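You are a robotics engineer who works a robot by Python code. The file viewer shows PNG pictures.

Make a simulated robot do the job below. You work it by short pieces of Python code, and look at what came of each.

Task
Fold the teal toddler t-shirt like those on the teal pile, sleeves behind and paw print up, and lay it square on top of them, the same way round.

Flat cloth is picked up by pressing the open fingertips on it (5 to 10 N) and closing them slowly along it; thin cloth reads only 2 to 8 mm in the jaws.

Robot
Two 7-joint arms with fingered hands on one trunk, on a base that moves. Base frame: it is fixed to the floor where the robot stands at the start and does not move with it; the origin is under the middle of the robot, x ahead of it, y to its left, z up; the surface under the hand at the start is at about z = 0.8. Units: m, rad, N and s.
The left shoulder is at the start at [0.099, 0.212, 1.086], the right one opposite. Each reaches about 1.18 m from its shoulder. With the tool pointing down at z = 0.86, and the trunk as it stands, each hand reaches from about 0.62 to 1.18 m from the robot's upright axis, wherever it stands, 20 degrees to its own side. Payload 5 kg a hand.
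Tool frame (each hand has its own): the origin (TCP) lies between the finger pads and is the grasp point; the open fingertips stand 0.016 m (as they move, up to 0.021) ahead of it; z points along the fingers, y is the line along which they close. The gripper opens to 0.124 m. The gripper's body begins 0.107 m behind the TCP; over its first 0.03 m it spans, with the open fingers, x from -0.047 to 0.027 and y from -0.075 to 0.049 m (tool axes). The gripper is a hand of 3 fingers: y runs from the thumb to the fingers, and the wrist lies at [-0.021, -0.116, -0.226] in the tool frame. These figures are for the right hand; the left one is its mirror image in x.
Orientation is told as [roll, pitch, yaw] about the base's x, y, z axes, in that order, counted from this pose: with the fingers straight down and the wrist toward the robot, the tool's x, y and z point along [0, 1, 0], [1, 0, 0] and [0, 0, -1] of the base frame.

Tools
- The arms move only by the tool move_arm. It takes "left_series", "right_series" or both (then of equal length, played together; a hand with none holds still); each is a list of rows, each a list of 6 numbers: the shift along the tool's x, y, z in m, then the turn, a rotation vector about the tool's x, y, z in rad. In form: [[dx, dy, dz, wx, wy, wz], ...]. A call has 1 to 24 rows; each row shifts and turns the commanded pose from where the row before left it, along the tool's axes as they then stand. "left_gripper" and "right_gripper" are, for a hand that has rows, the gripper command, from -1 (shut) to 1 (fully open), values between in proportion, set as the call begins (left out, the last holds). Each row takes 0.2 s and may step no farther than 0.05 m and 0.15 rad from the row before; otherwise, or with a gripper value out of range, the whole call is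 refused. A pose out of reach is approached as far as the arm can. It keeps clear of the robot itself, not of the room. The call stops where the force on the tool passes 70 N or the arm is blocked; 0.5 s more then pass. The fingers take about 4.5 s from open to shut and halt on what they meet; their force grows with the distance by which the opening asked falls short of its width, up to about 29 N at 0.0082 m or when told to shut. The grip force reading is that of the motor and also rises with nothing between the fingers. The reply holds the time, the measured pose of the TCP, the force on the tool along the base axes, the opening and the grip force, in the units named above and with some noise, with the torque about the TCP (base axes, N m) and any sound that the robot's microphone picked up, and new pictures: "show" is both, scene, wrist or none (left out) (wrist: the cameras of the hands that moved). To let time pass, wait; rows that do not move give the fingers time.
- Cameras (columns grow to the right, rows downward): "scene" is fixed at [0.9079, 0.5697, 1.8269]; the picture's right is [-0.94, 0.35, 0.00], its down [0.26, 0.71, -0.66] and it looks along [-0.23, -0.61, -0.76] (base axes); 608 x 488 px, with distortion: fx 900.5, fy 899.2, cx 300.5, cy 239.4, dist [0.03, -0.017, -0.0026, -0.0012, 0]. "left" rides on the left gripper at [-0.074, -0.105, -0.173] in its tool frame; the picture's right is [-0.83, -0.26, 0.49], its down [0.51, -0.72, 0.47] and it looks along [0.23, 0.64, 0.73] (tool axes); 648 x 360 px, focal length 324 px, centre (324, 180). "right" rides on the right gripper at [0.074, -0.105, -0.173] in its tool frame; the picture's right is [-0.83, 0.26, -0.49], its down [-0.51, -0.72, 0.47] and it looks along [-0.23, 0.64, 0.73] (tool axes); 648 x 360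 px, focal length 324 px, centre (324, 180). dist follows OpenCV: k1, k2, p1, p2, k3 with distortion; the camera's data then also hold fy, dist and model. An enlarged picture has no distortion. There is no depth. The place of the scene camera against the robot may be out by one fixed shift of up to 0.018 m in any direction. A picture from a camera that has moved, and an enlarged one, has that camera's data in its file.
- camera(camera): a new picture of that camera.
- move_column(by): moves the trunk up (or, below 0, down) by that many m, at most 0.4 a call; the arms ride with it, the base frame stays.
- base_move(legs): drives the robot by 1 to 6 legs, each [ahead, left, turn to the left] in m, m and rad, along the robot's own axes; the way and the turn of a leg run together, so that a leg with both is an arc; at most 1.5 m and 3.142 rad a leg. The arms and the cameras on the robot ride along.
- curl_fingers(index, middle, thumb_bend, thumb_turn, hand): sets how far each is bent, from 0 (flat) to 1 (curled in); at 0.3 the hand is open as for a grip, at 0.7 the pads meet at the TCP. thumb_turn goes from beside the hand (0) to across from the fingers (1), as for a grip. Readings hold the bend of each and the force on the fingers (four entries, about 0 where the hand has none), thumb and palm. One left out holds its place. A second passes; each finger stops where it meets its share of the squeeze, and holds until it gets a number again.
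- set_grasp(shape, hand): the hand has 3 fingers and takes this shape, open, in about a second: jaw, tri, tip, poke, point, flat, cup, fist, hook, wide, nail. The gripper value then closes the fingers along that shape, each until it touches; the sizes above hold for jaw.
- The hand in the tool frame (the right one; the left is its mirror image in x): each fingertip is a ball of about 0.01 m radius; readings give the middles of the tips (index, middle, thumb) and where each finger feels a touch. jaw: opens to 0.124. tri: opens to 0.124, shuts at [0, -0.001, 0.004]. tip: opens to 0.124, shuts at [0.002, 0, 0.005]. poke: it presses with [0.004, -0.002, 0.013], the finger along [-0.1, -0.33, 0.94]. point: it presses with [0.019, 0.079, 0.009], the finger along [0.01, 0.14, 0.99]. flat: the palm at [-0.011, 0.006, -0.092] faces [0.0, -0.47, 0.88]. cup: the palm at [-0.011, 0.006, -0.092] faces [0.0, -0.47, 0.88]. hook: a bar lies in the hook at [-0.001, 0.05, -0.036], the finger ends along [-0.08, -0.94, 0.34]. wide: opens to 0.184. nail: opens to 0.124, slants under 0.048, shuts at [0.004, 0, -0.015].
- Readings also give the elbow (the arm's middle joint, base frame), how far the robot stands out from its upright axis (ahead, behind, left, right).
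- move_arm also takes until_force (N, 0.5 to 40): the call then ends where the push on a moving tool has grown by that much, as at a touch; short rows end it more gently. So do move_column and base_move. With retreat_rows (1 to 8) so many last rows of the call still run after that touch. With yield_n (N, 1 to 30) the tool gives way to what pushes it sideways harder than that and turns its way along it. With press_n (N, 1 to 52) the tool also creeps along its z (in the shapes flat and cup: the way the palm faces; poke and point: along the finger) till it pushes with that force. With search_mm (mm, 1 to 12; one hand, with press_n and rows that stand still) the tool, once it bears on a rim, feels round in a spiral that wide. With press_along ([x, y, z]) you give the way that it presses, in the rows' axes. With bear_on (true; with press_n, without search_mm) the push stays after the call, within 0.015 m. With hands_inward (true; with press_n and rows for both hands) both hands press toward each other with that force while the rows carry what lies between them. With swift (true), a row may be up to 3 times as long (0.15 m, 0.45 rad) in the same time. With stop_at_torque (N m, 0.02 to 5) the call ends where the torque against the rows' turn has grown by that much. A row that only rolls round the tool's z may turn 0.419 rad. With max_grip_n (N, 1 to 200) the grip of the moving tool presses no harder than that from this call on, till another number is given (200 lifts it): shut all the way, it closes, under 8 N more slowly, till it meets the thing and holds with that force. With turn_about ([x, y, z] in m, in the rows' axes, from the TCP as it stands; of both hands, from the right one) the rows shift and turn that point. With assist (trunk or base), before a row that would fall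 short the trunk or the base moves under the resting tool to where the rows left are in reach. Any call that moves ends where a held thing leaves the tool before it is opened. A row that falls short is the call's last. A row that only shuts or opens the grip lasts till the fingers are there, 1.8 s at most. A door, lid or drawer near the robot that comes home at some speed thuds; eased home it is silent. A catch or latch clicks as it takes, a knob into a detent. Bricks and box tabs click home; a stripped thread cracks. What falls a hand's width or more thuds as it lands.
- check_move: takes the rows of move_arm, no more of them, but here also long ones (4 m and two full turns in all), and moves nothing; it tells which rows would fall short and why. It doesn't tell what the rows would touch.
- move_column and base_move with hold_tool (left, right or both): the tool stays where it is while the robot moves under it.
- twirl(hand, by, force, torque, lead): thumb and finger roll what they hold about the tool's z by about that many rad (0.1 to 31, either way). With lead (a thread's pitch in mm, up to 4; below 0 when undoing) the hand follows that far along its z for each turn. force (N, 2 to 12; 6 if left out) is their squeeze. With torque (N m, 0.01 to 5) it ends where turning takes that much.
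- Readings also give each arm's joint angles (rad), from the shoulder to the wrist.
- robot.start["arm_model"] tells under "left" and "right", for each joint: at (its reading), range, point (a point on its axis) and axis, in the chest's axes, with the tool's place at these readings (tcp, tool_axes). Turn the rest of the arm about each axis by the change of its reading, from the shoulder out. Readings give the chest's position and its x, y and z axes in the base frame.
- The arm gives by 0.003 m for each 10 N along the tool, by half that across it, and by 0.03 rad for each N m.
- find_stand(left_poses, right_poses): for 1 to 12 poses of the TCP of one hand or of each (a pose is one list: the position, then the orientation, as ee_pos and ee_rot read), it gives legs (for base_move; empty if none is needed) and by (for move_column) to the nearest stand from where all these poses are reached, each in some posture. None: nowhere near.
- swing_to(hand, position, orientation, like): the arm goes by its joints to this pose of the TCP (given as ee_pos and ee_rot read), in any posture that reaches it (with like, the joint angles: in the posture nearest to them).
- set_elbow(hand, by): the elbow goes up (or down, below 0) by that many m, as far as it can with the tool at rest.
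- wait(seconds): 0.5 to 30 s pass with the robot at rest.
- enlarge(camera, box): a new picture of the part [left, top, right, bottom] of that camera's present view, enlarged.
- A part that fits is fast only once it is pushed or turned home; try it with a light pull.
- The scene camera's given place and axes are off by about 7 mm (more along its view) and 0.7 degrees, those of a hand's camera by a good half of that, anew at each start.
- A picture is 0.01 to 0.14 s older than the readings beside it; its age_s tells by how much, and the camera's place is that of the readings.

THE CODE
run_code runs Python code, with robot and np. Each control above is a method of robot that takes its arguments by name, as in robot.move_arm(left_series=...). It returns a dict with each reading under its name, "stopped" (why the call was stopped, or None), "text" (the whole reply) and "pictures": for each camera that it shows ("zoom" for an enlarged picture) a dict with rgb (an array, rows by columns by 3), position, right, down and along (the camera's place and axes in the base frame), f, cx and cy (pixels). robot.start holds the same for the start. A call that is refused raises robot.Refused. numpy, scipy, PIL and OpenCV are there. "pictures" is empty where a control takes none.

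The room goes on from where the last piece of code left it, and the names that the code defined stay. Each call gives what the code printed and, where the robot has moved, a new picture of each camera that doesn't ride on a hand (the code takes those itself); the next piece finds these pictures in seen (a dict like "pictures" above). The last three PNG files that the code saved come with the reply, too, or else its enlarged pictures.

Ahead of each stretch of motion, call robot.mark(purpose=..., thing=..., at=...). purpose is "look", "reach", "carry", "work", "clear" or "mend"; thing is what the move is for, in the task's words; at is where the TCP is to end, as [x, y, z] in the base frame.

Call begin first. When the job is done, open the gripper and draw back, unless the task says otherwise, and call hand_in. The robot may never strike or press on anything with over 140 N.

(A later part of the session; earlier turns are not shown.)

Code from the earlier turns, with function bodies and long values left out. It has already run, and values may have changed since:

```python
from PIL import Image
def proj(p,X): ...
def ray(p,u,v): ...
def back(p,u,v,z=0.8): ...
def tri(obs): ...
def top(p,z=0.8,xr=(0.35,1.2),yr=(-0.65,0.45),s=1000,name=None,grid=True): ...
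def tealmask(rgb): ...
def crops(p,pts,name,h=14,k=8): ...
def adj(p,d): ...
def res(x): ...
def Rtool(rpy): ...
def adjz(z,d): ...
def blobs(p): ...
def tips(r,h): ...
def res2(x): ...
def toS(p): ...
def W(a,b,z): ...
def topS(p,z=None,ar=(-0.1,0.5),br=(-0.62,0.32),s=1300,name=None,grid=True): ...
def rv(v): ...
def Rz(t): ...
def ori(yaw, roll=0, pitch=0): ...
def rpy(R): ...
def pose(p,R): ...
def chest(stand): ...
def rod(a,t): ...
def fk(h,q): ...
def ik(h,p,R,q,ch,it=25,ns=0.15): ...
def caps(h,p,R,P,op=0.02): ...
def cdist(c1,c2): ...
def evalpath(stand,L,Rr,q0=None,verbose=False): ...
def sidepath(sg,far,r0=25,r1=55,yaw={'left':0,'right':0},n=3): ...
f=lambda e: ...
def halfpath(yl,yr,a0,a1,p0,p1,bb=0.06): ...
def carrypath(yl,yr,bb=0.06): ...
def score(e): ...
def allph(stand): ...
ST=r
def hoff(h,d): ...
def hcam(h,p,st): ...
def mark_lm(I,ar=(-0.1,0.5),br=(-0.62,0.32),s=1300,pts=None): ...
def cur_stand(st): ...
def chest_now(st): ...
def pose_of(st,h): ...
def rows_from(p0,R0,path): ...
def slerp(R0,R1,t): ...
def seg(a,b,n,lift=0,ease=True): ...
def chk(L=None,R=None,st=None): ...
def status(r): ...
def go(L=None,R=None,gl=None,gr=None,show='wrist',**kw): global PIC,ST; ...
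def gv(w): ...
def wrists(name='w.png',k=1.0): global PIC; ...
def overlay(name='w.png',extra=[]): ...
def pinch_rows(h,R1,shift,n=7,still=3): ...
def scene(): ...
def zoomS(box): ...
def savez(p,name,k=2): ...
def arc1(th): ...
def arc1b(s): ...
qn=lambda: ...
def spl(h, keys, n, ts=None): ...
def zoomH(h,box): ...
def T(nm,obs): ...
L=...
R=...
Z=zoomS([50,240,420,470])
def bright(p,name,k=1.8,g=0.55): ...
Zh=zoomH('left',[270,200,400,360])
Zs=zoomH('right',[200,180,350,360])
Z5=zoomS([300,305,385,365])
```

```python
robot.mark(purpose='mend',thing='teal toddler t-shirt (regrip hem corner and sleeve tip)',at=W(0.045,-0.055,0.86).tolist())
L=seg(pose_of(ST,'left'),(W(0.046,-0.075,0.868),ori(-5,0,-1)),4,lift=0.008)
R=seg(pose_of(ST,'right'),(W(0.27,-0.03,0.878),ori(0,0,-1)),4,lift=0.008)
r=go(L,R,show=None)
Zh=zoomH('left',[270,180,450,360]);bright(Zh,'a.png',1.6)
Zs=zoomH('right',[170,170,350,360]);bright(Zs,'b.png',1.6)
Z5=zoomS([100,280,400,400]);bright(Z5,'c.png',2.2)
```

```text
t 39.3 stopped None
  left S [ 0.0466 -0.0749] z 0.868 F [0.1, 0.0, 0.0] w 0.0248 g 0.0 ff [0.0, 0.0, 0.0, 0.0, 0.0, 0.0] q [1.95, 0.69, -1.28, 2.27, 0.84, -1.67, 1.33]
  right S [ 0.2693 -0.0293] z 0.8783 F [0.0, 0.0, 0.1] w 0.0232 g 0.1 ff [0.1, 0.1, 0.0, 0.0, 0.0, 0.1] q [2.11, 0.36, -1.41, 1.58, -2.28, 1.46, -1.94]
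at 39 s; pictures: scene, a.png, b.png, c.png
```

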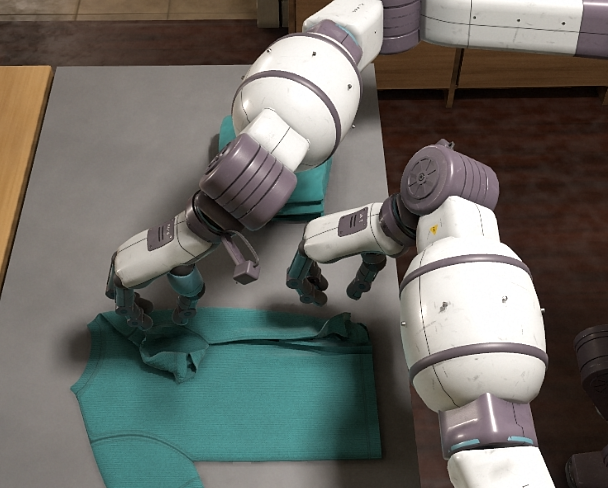

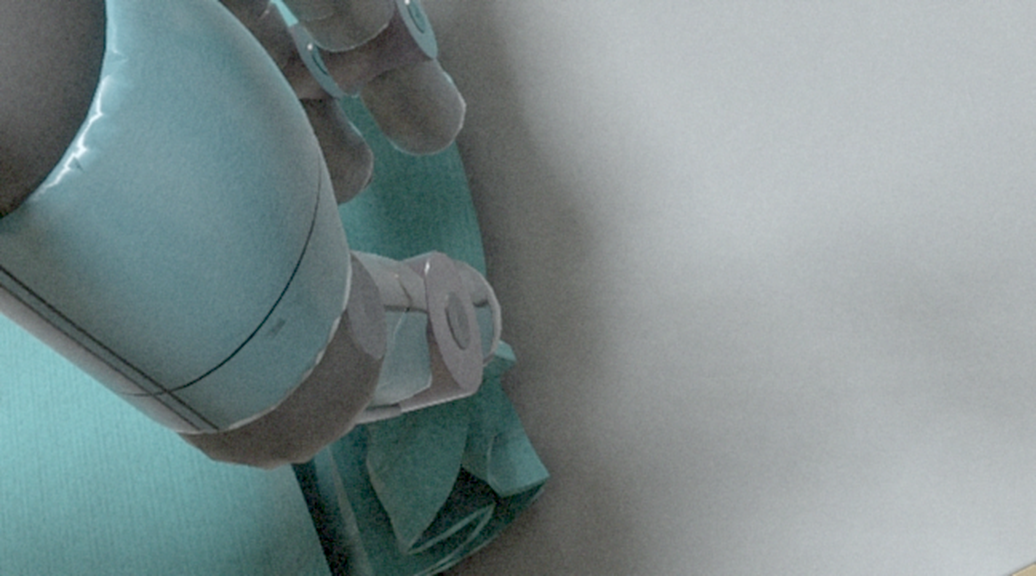

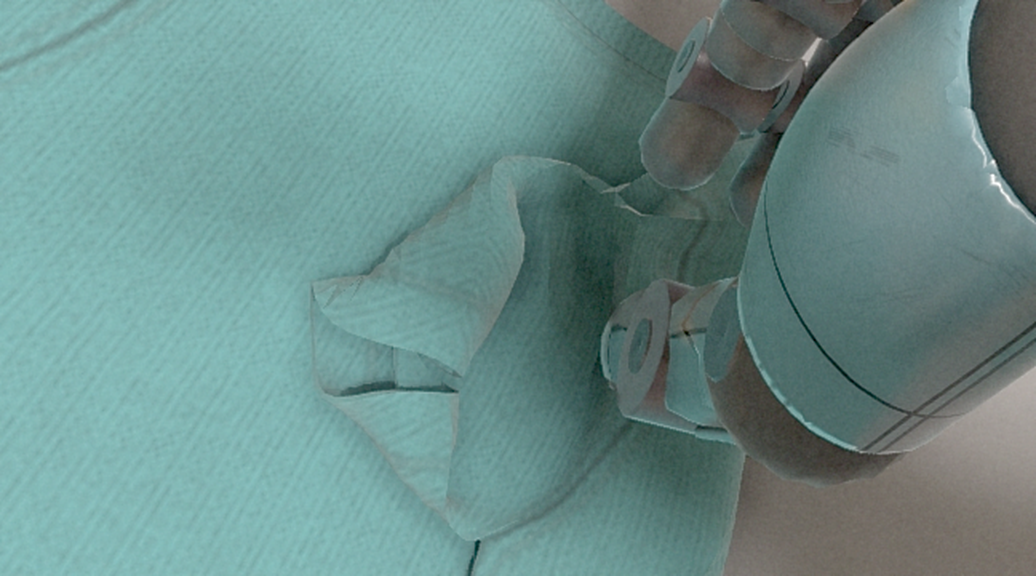

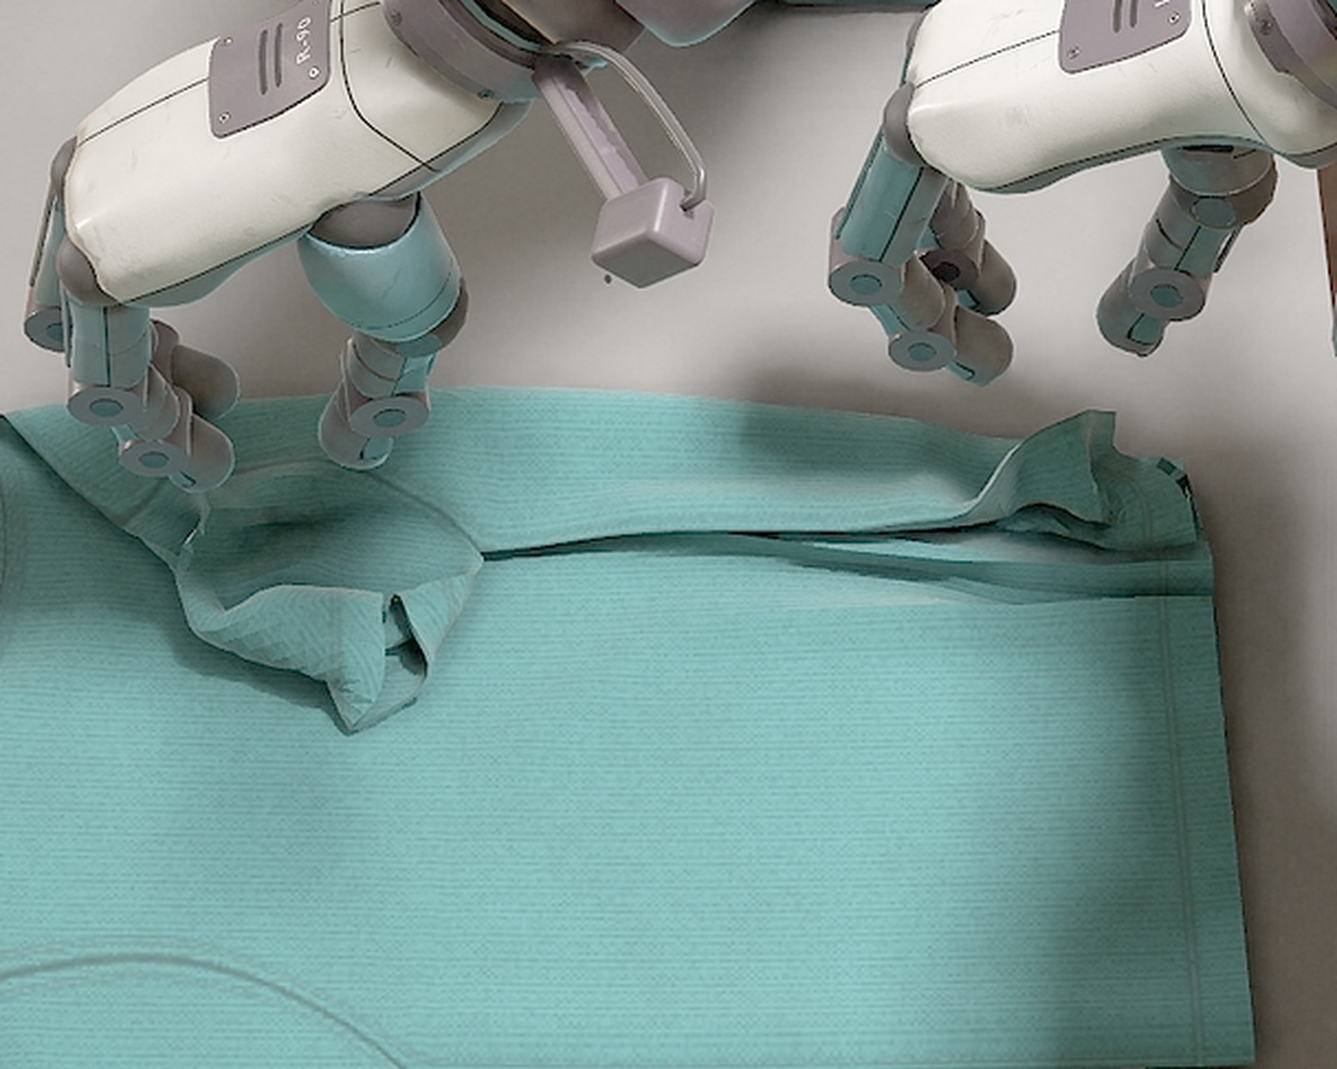

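```python
Z=zoomS([50,240,420,470])
topS(Z,z=0.815,ar=(-0.05,0.45),br=(-0.2,0.2),s=2000,name='a.png')
Z6=zoomS([305,300,385,360]);bright(Z6,'b.png')
Z7=zoomS([125,320,220,395]);bright(Z7,'c.png')
k=2.2
T('slv point',[(Zs,313/1.6,283/1.6),(Z5,352/k,733/k)])
T('slv 2',[(Zs,325/1.6,395/1.6),(Z5,428/k,665/k)])
T('slv tip',[(Zs,465/1.6,372/1.6),(Z5,383/k,597/k)])
T('slv 3',[(Zs,458/1.6,394/1.6),(Z5,400/k,597/k)])
T('pit',[(Zs,478/1.6,541/1.6),(Z5,484/k,557/k)])
T('slv far',[(Zs,500/1.6,158/1.6),(Z5,190/k,620/k)])
T('corner',[(Zh,505/1.6,343/1.6),(Z5,1113/k,412/k)])
T('hemfold',[(Zh,548/1.6,476/1.6),(Z5,1183/k,460/k)])
T('crest',[(Zh,407/1.6,552/1.6),(Z5,1203/k,540/k)]);
```

```text
slv point [0.247 0.035] 0.82 [[-1.0, 0.9], [-0.7, -0.3]]
slv 2 [0.224 0.022] 0.835 [[1.1, -1.2], [0.6, 0.3]]
slv tip [ 0.239 -0.002] 0.834 [[-0.9, 0.8], [-0.6, -0.3]]
slv 3 [ 0.234 -0.002] 0.833 [[-1.3, 1.3], [-0.9, -0.5]]
pit [ 0.211 -0.02 ] 0.827 [[-1.5, 2.0], [-1.1, -0.4]]
slv far [0.29 0.01] 0.838 [[7.4, -4.0], [3.5, 3.6]]
corner [ 0.025 -0.069] 0.828 [[0.5, 7.0], [-3.1, -1.8]]
hemfold [ 0.003 -0.062] 0.812 [[0.5, 3.9], [-1.8, -0.8]]
crest [ 0.    -0.028] 0.819 [[0.6, 7.2], [-3.3, -1.2]]
at 39 s; pictures: a.png, b.png, c.png
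```

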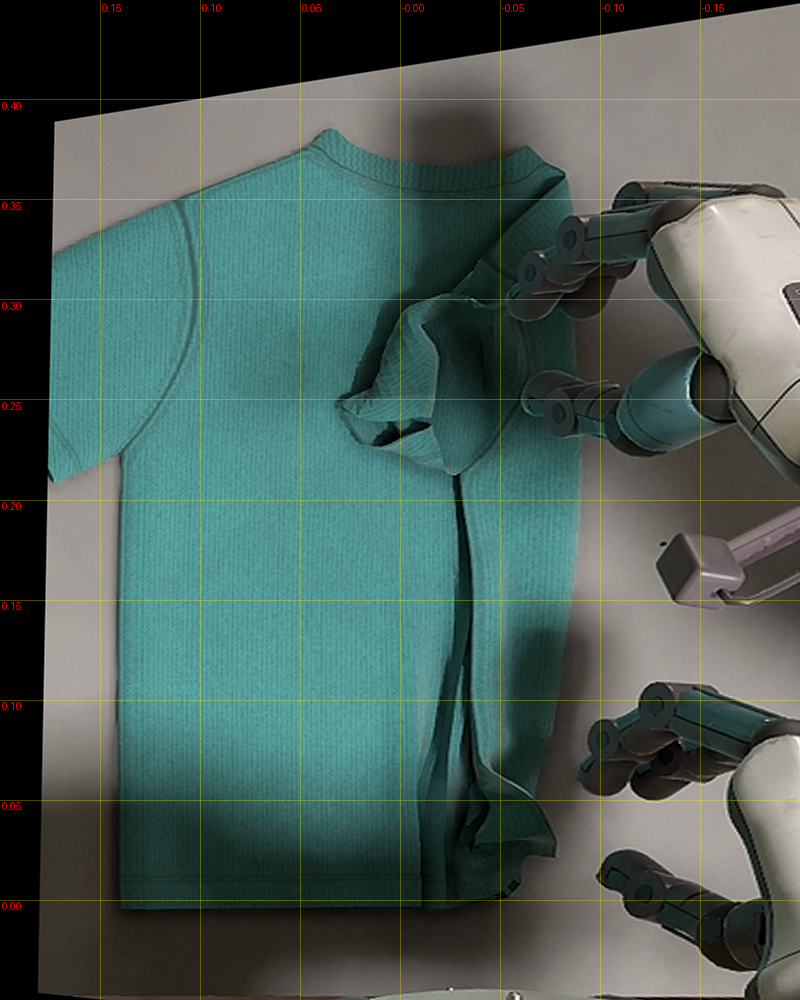

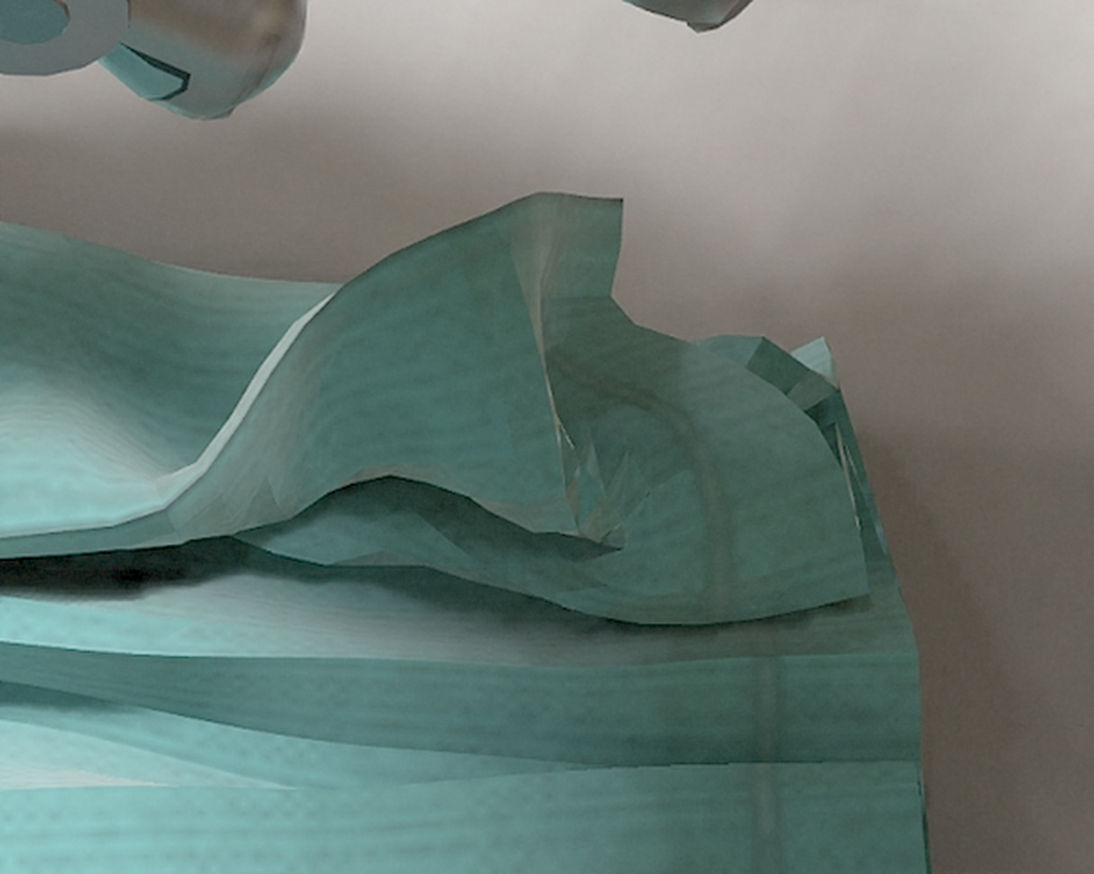

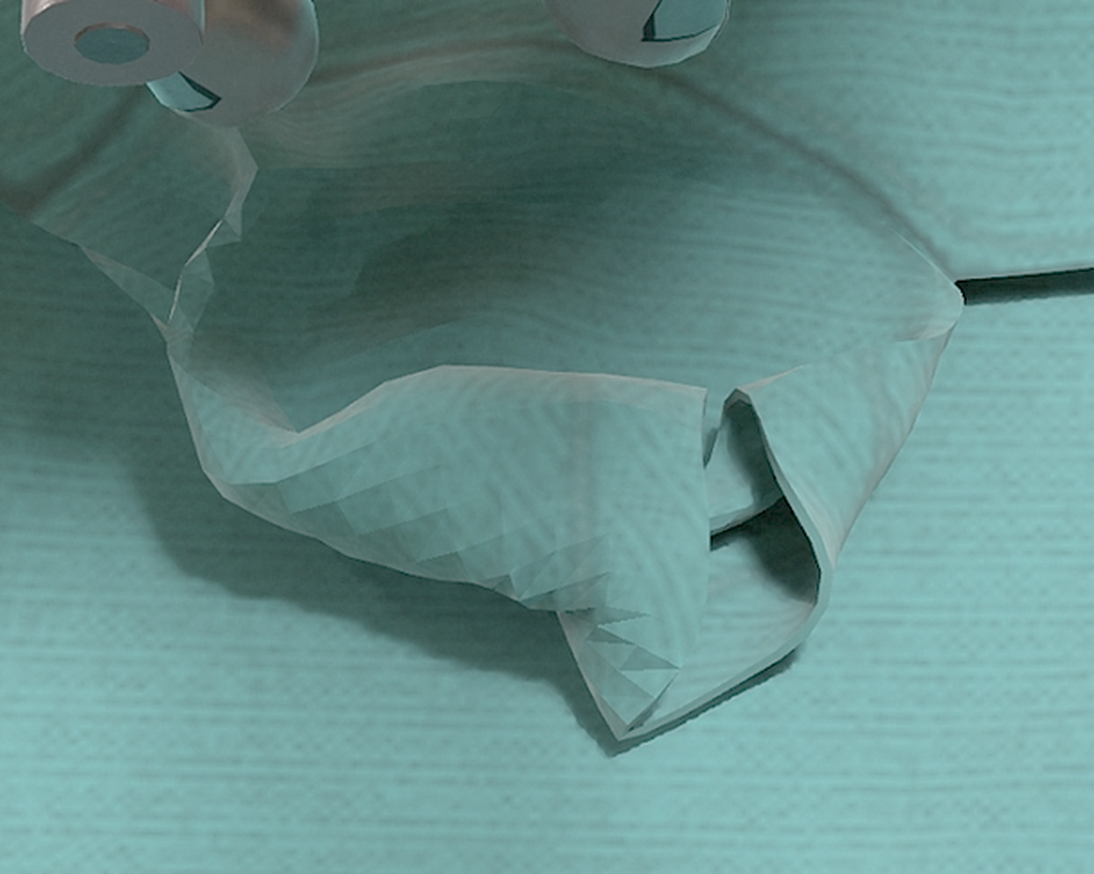

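```python
robot.mark(purpose='mend',thing='teal toddler t-shirt (stroke right sleeve flat)',at=W(0.257,0.085,0.83).tolist())
R=spl('right',[(0.269,-0.029,0.878,0,0,-1),(0.254,-0.027,0.84,0,0,-1),(0.252,-0.012,0.834,0,0,-1),(0.253,0.012,0.832,0,0,-1)],8,ts=[0,4,5.8,8])
r=go(None,R,show=None)
R=spl('right',[(0.253,0.012,0.832,0,0,-1),(0.255,0.045,0.829,0,0,-1),(0.258,0.085,0.829,0,0,-1),(0.26,0.105,0.865,0,0,-1)],11,ts=[0,3.5,8,11])
r=go(None,R,gr=gv(0.046),show=None)
Z=zoomS([50,240,420,470]);savez(Z,'a.png')
wrists()
```

```text
t 41.5 stopped None
  left S [ 0.0455 -0.0748] z 0.8681 F [-0.1, 0.0, 0.0] w 0.0248 g 0.1 ff [0.0, 0.0, 0.1, 0.0, 0.0, 0.0] q [1.95, 0.69, -1.28, 2.27, 0.84, -1.67, 1.33]
  right S [0.2529 0.0118] z 0.8323 F [0.1, -0.2, 0.2] w 0.0232 g 0.1 ff [0.1, 0.0, 0.0, 0.0, 0.1, 0.1] q [2.06, 0.3, -1.45, 1.57, -2.33, 1.46, -1.86]
t 44.6 stopped None
  left S [ 0.0454 -0.0744] z 0.8681 F [-0.4, 0.1, 0.1] w 0.0248 g 0.1 ff [0.0, 0.1, 0.1, 0.1, 0.1, 0.0] q [1.95, 0.69, -1.28, 2.27, 0.84, -1.67, 1.33]
  right S [0.2599 0.1055] z 0.865 F [-0.1, -0.6, 0.0] w 0.0443 g 0.0 ff [0.1, 0.0, 0.0, 0.0, 0.0, 0.0] q [2.24, 0.11, -1.62, 1.39, -2.18, 1.37, -1.77]
at 45 s; pictures: scene, a.png, w.png
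```

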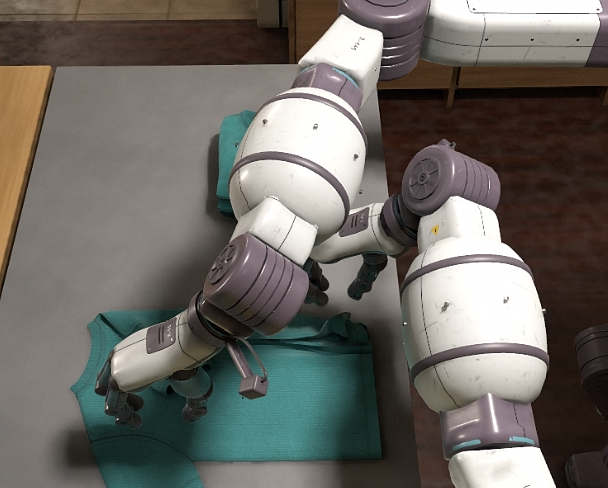

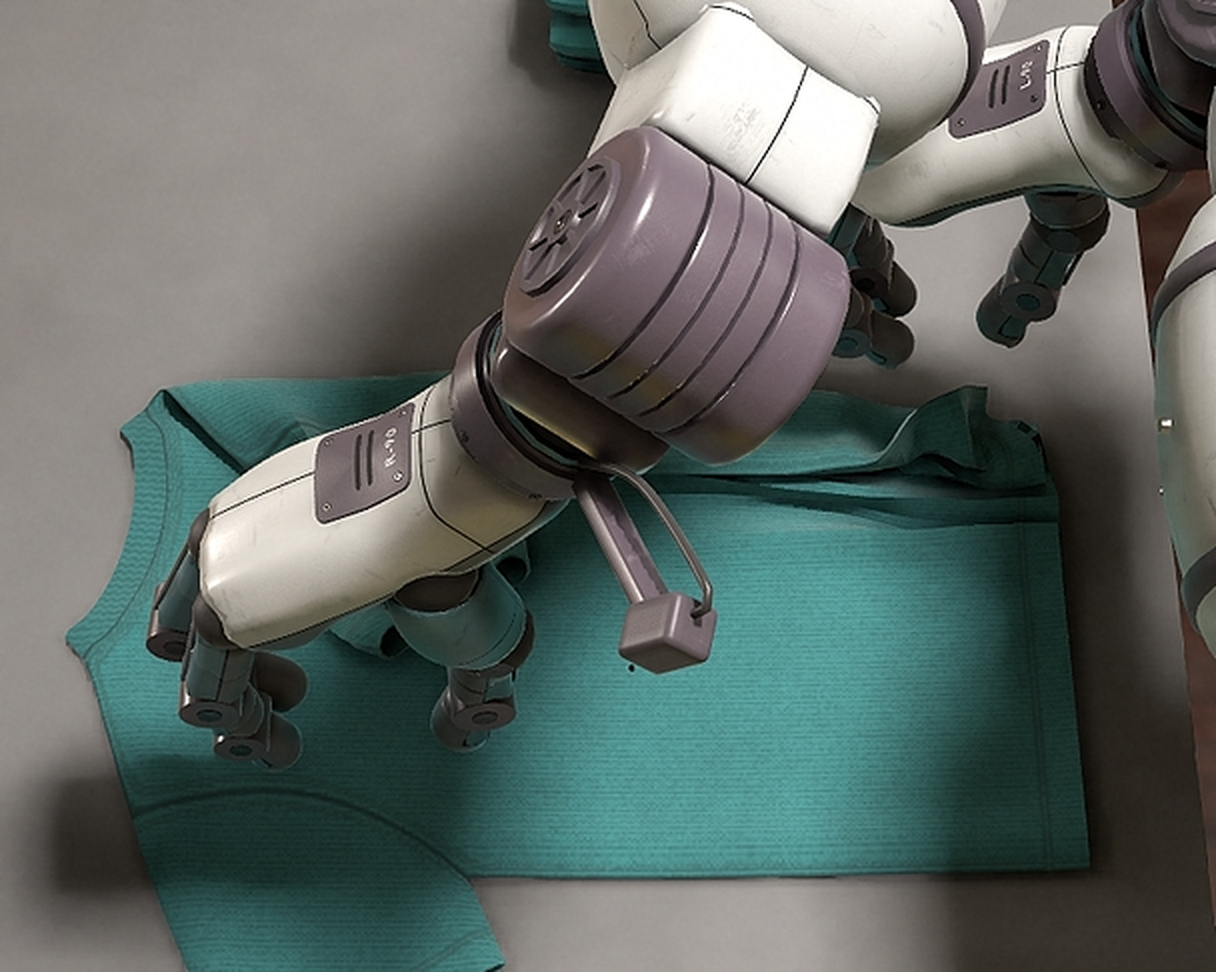

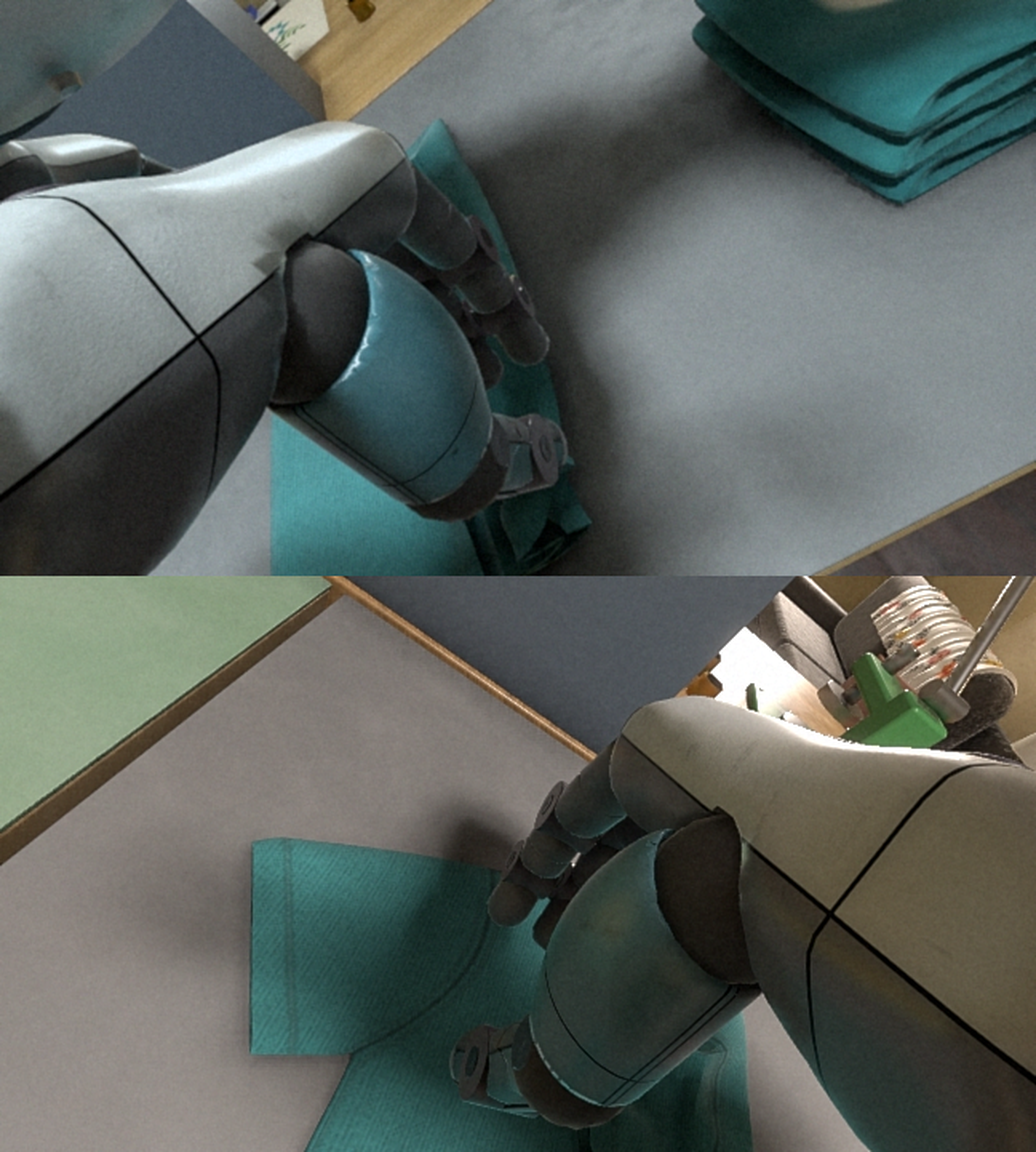

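```python
for ro in (25,32,40):
    for yw in (-5,-20):
        L=seg(pose_of(ST,'left'),(W(0.033,-0.075,0.842),ori(yw,ro,0)),8);R=seg(pose_of(ST,'right'),(W(0.28,-0.10,0.97),ori(10,0,0)),8,lift=0.02)
        print(ro,yw,chk(L,R).split('\n')[0])
print(ST['text'].split('allow')[1:][0][:60] if 'allow' in ST['text'] else '')
```

```text
25 -5 every row is in reach
25 -20 every row is in reach
32 -5 every row is in reach
32 -20 every row is in reach
40 -5 every row is in reach
40 -20 every row is in reach
 a turn about the tool's z of: [0.873, -0.873]
trunk travel
at 45 s; pictures: scene
```

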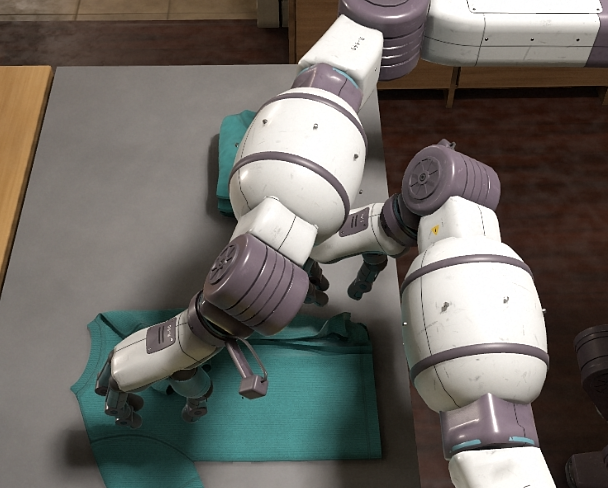

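```python
robot.mark(purpose='mend',thing='teal toddler t-shirt (repinch right hem corner)',at=W(0.035,-0.061,0.832).tolist())
L=seg(pose_of(ST,'left'),(W(0.035,-0.078,0.848),ori(-5,40,0)),9,lift=0.008);R=seg(pose_of(ST,'right'),(W(0.29,-0.13,0.99),ori(10,0,0)),9,lift=0.02)
r=go(L,R,gl=gv(0.033),show=None)
Z=zoomS([50,240,420,470]);savez(Z,'a.png')
Zh=zoomH('left',[270,180,450,360]);bright(Zh,'b.png',1.6)
Z6=zoomS([290,270,400,360]);bright(Z6,'c.png')
```

```text
t 46.9 stopped None
  left S [ 0.0362 -0.0787] z 0.849 F [0.3, 0.1, 0.6] w 0.0346 g 0.0 ff [0.1, 0.0, 0.1, 0.1, 0.0, 0.0] q [2.43, 0.3, -1.88, 2.09, 1.06, -1.91, 1.4]
  right S [ 0.2909 -0.1311] z 0.99 F [0.1, -0.4, -0.3] w 0.0443 g 0.1 ff [0.1, 0.0, 0.1, 0.0, 0.0, 0.0] q [2.35, 0.55, -1.5, 1.57, -1.95, 1.29, -2.24]
at 47 s; pictures: scene, a.png, b.png, c.png
```

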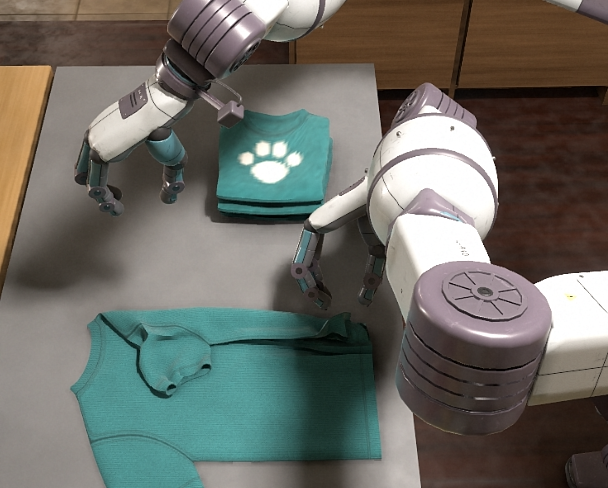

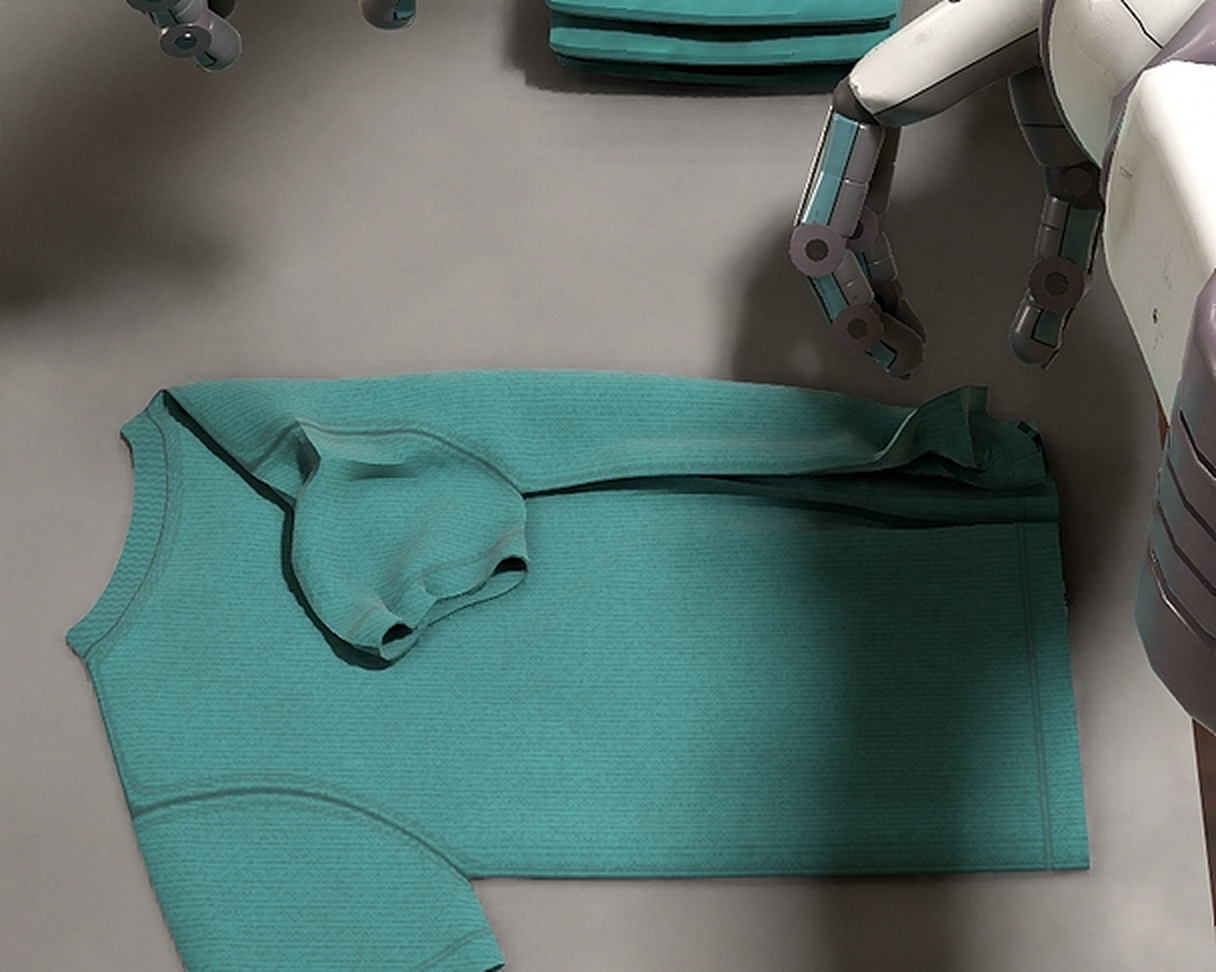

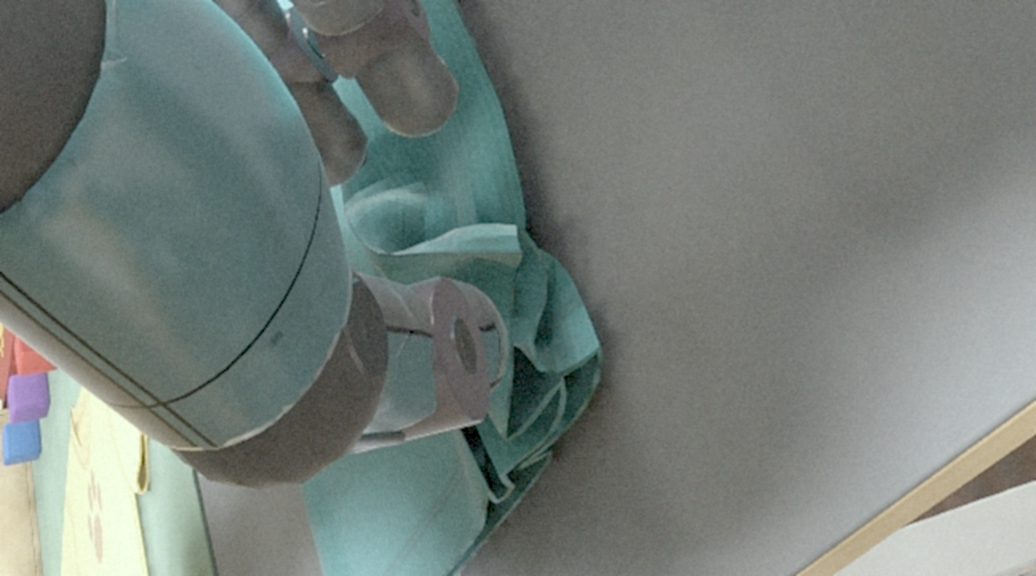

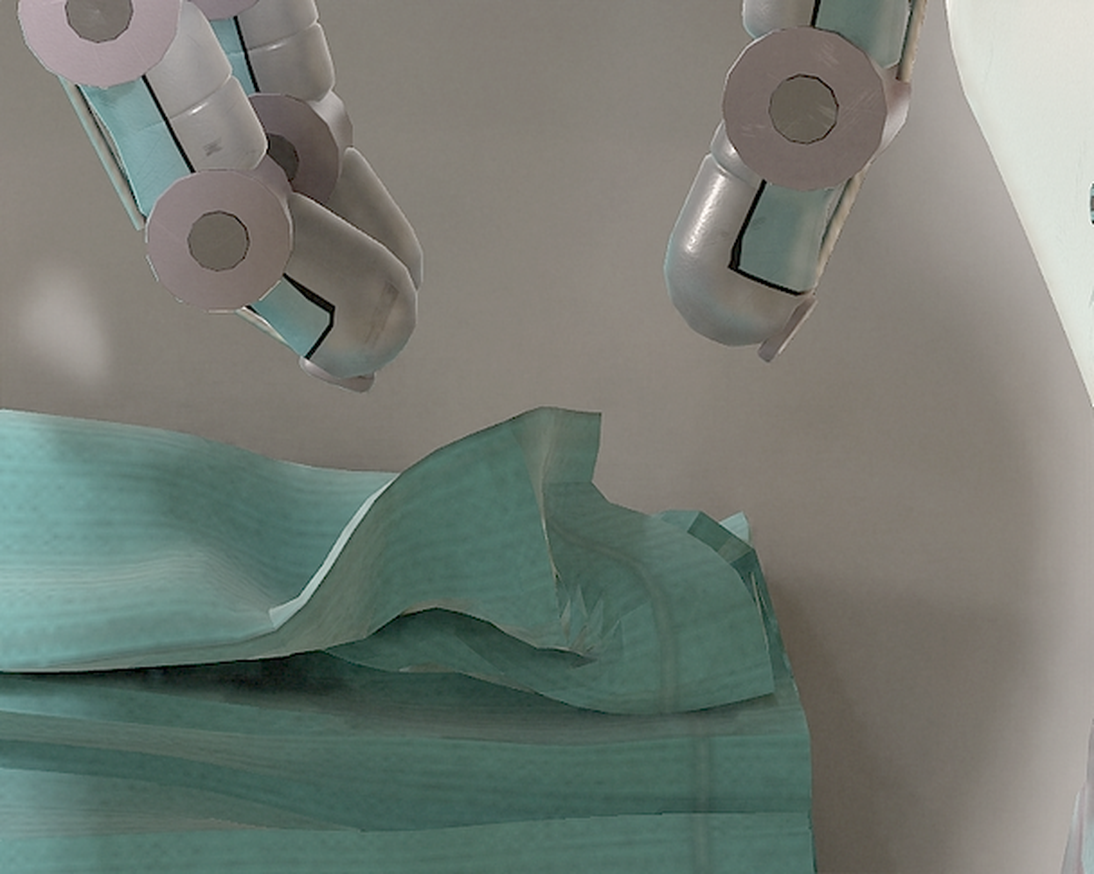

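```python
X1=T('corner',[(Zh,521/1.6,265/1.6),(Z6,600/1.8,413/1.8)])
X2=T('ridge',[(Zh,517/1.6,228/1.6),(Z6,542/1.8,407/1.8)])
X3=T('foldhem',[(Zh,600/1.6,350/1.6),(Z6,745/1.8,513/1.8)])
X4=T('edge',[(Zh,385/1.6,252/1.6),(Z6,402/1.8,473/1.8)])
for t in tips(ST,'left'): print(toS(t).round(4),t[2].round(4),(proj(Z6,t)*1.8).round(0),(proj(Zh,t)*1.6).round(0))
```

```text
corner [ 0.022 -0.071] 0.824 [[-0.3, -0.6], [0.6, 0.3]]
ridge [ 0.029 -0.073] 0.822 [[-0.5, -1.0], [1.2, 0.6]]
foldhem [ 0.002 -0.064] 0.81 [[1.1, 3.0], [-3.9, -1.3]]
edge [ 0.047 -0.047] 0.84 [[-4.0, -9.8], [13.8, 7.2]]
[ 0.061  -0.0842] 0.8377 [317. 280.] [417.  85.]
[ 0.064  -0.0634] 0.8535 [302. 334.] [323. 140.]
[ 0.0094 -0.0748] 0.8488 [696. 281.] [443. 322.]
at 47 s; pictures: none, as the robot has not moved
```

```python
L=seg(pose_of(ST,'left'),(W(0.036,-0.0635,0.831),ori(-5,40,0)),3)
r=go(L,None,show=None)
p=pose_of(ST,'left')
r=go([p]*7,None,gl=-1,show=None)
print(r['left_fingertips'])
Zh=zoomH('left',[270,180,450,360]);bright(Zh,'b.png',1.6)
Z6=zoomS([290,270,400,360]);bright(Z6,'c.png')
```

```text
t 48.0 stopped None
  left S [ 0.0358 -0.0629] z 0.8297 F [0.0, 0.1, -0.2] w 0.0346 g 0.0 ff [0.1, 0.1, 0.0, 0.1, 0.1, 0.0] q [2.48, 0.3, -2.0, 2.11, 1.07, -1.82, 1.46]
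  right S [ 0.2905 -0.1302] z 0.9899 F [0.4, -0.2, 0.5] w 0.0443 g 0.1 ff [0.0, 0.0, 0.0, 0.0, 0.1, 0.0] q [2.34, 0.55, -1.51, 1.56, -1.95, 1.29, -2.24]
t 51.6 stopped None
  left S [ 0.036 -0.063] z 0.83 F [0.5, 0.1, -0.1] w 0.0 g 28.8 ff [0.1, 0.0, 0.0, 0.0, 0.0, 0.0] q [2.48, 0.3, -1.99, 2.11, 1.07, -1.82, 1.46]
  right S [ 0.2907 -0.1303] z 0.9902 F [0.1, -0.2, 0.3] w 0.0443 g 0.1 ff [0.0, 0.1, 0.0, 0.1, 0.1, 0.0] q [2.35, 0.55, -1.51, 1.56, -1.95, 1.29, -2.24]
[[-0.009, 0.004, 0.005], [0.0173, 0.0009, 0.0038], [0.0015, -0.0093, 0.0039]]
at 52 s; pictures: scene, b.png, c.png
```

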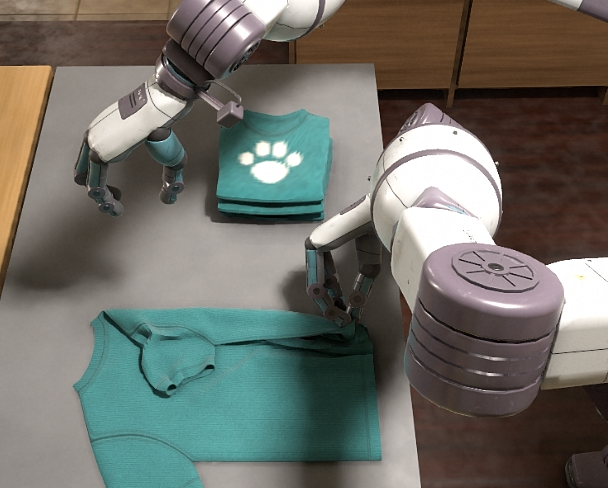

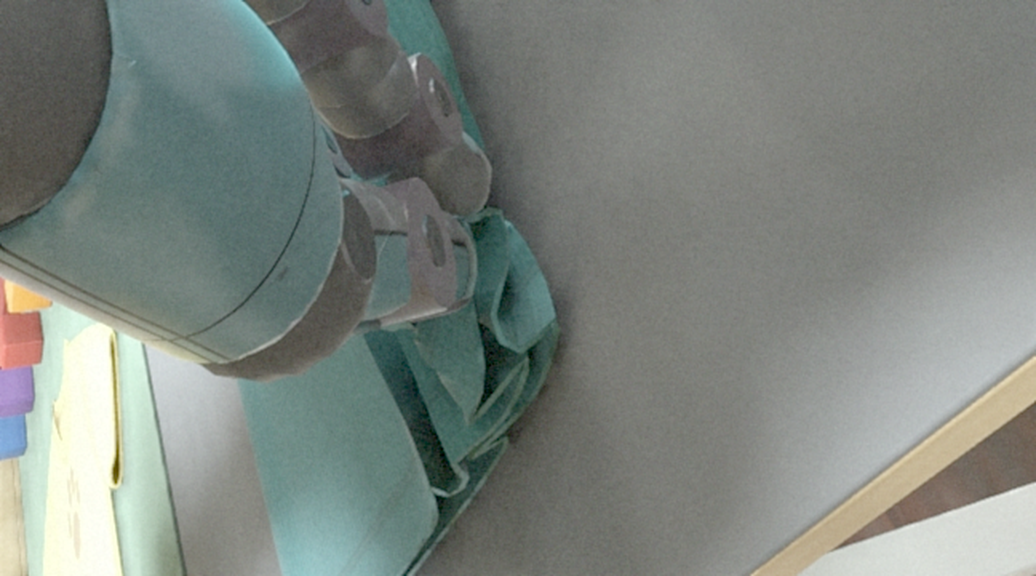

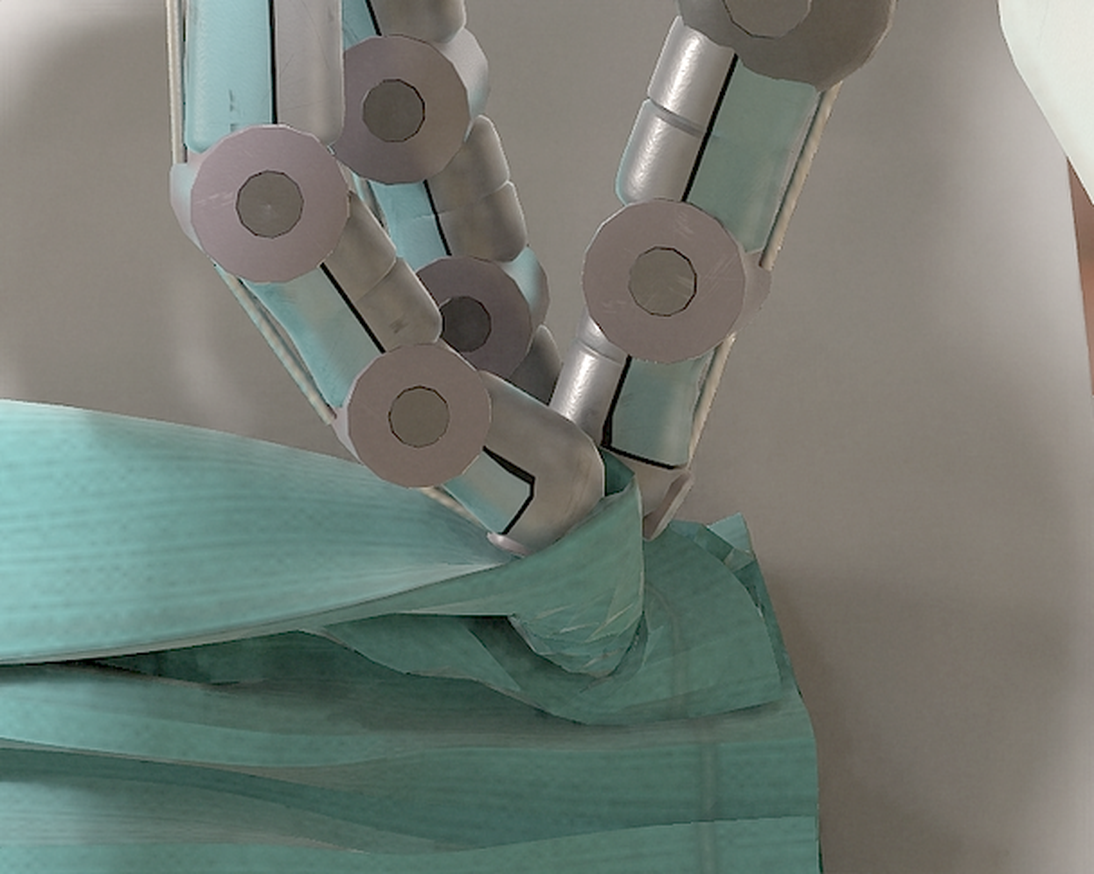

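```python
robot.mark(purpose='mend',thing='teal toddler t-shirt (pull out pleat, refold hem corner)',at=W(0.03,-0.04,0.833).tolist())
L=spl('left',[(0.036,-0.063,0.830,-5,40,0),(0.042,-0.095,0.845,-5,32,0),(0.047,-0.13,0.84,-5,22,0),(0.048,-0.15,0.832,-5,15,0)],10,ts=[0,4,7.5,10])
t=chk(L,None);print(t)
if t.startswith('every'):
    r=go(L,None,show=None)
    Z=zoomS([50,220,420,470]);savez(Z,'a.png')
    topS(Z,z=0.812,ar=(-0.05,0.45),br=(-0.2,0.2),s=2000,name='c.png')
    Zh=zoomH('left',[200,120,450,360]);bright(Zh,'b.png',1.6)
```

```text
every row is in reach
left fingertips at the last pose, as now bent (base frame): [[0.604, -0.158, 0.825], [0.611, -0.134, 0.832], [0.595, -0.144, 0.829]]
t 54.1 stopped None
  left S [ 0.0473 -0.1499] z 0.8323 F [0.2, 0.1, 0.4] w 0.0 g 29.2 ff [0.0, 0.0, 0.1, 0.1, 0.0, 0.0] q [2.43, 0.36, -1.86, 2.1, 1.04, -1.56, 1.6]
  right S [ 0.2903 -0.1305] z 0.9902 F [0.2, 0.2, 0.4] w 0.0443 g 0.0 ff [0.0, 0.1, 0.0, 0.0, 0.0, 0.0] q [2.35, 0.55, -1.51, 1.56, -1.95, 1.29, -2.24]
at 54 s; pictures: scene, a.png, c.png, b.png
```

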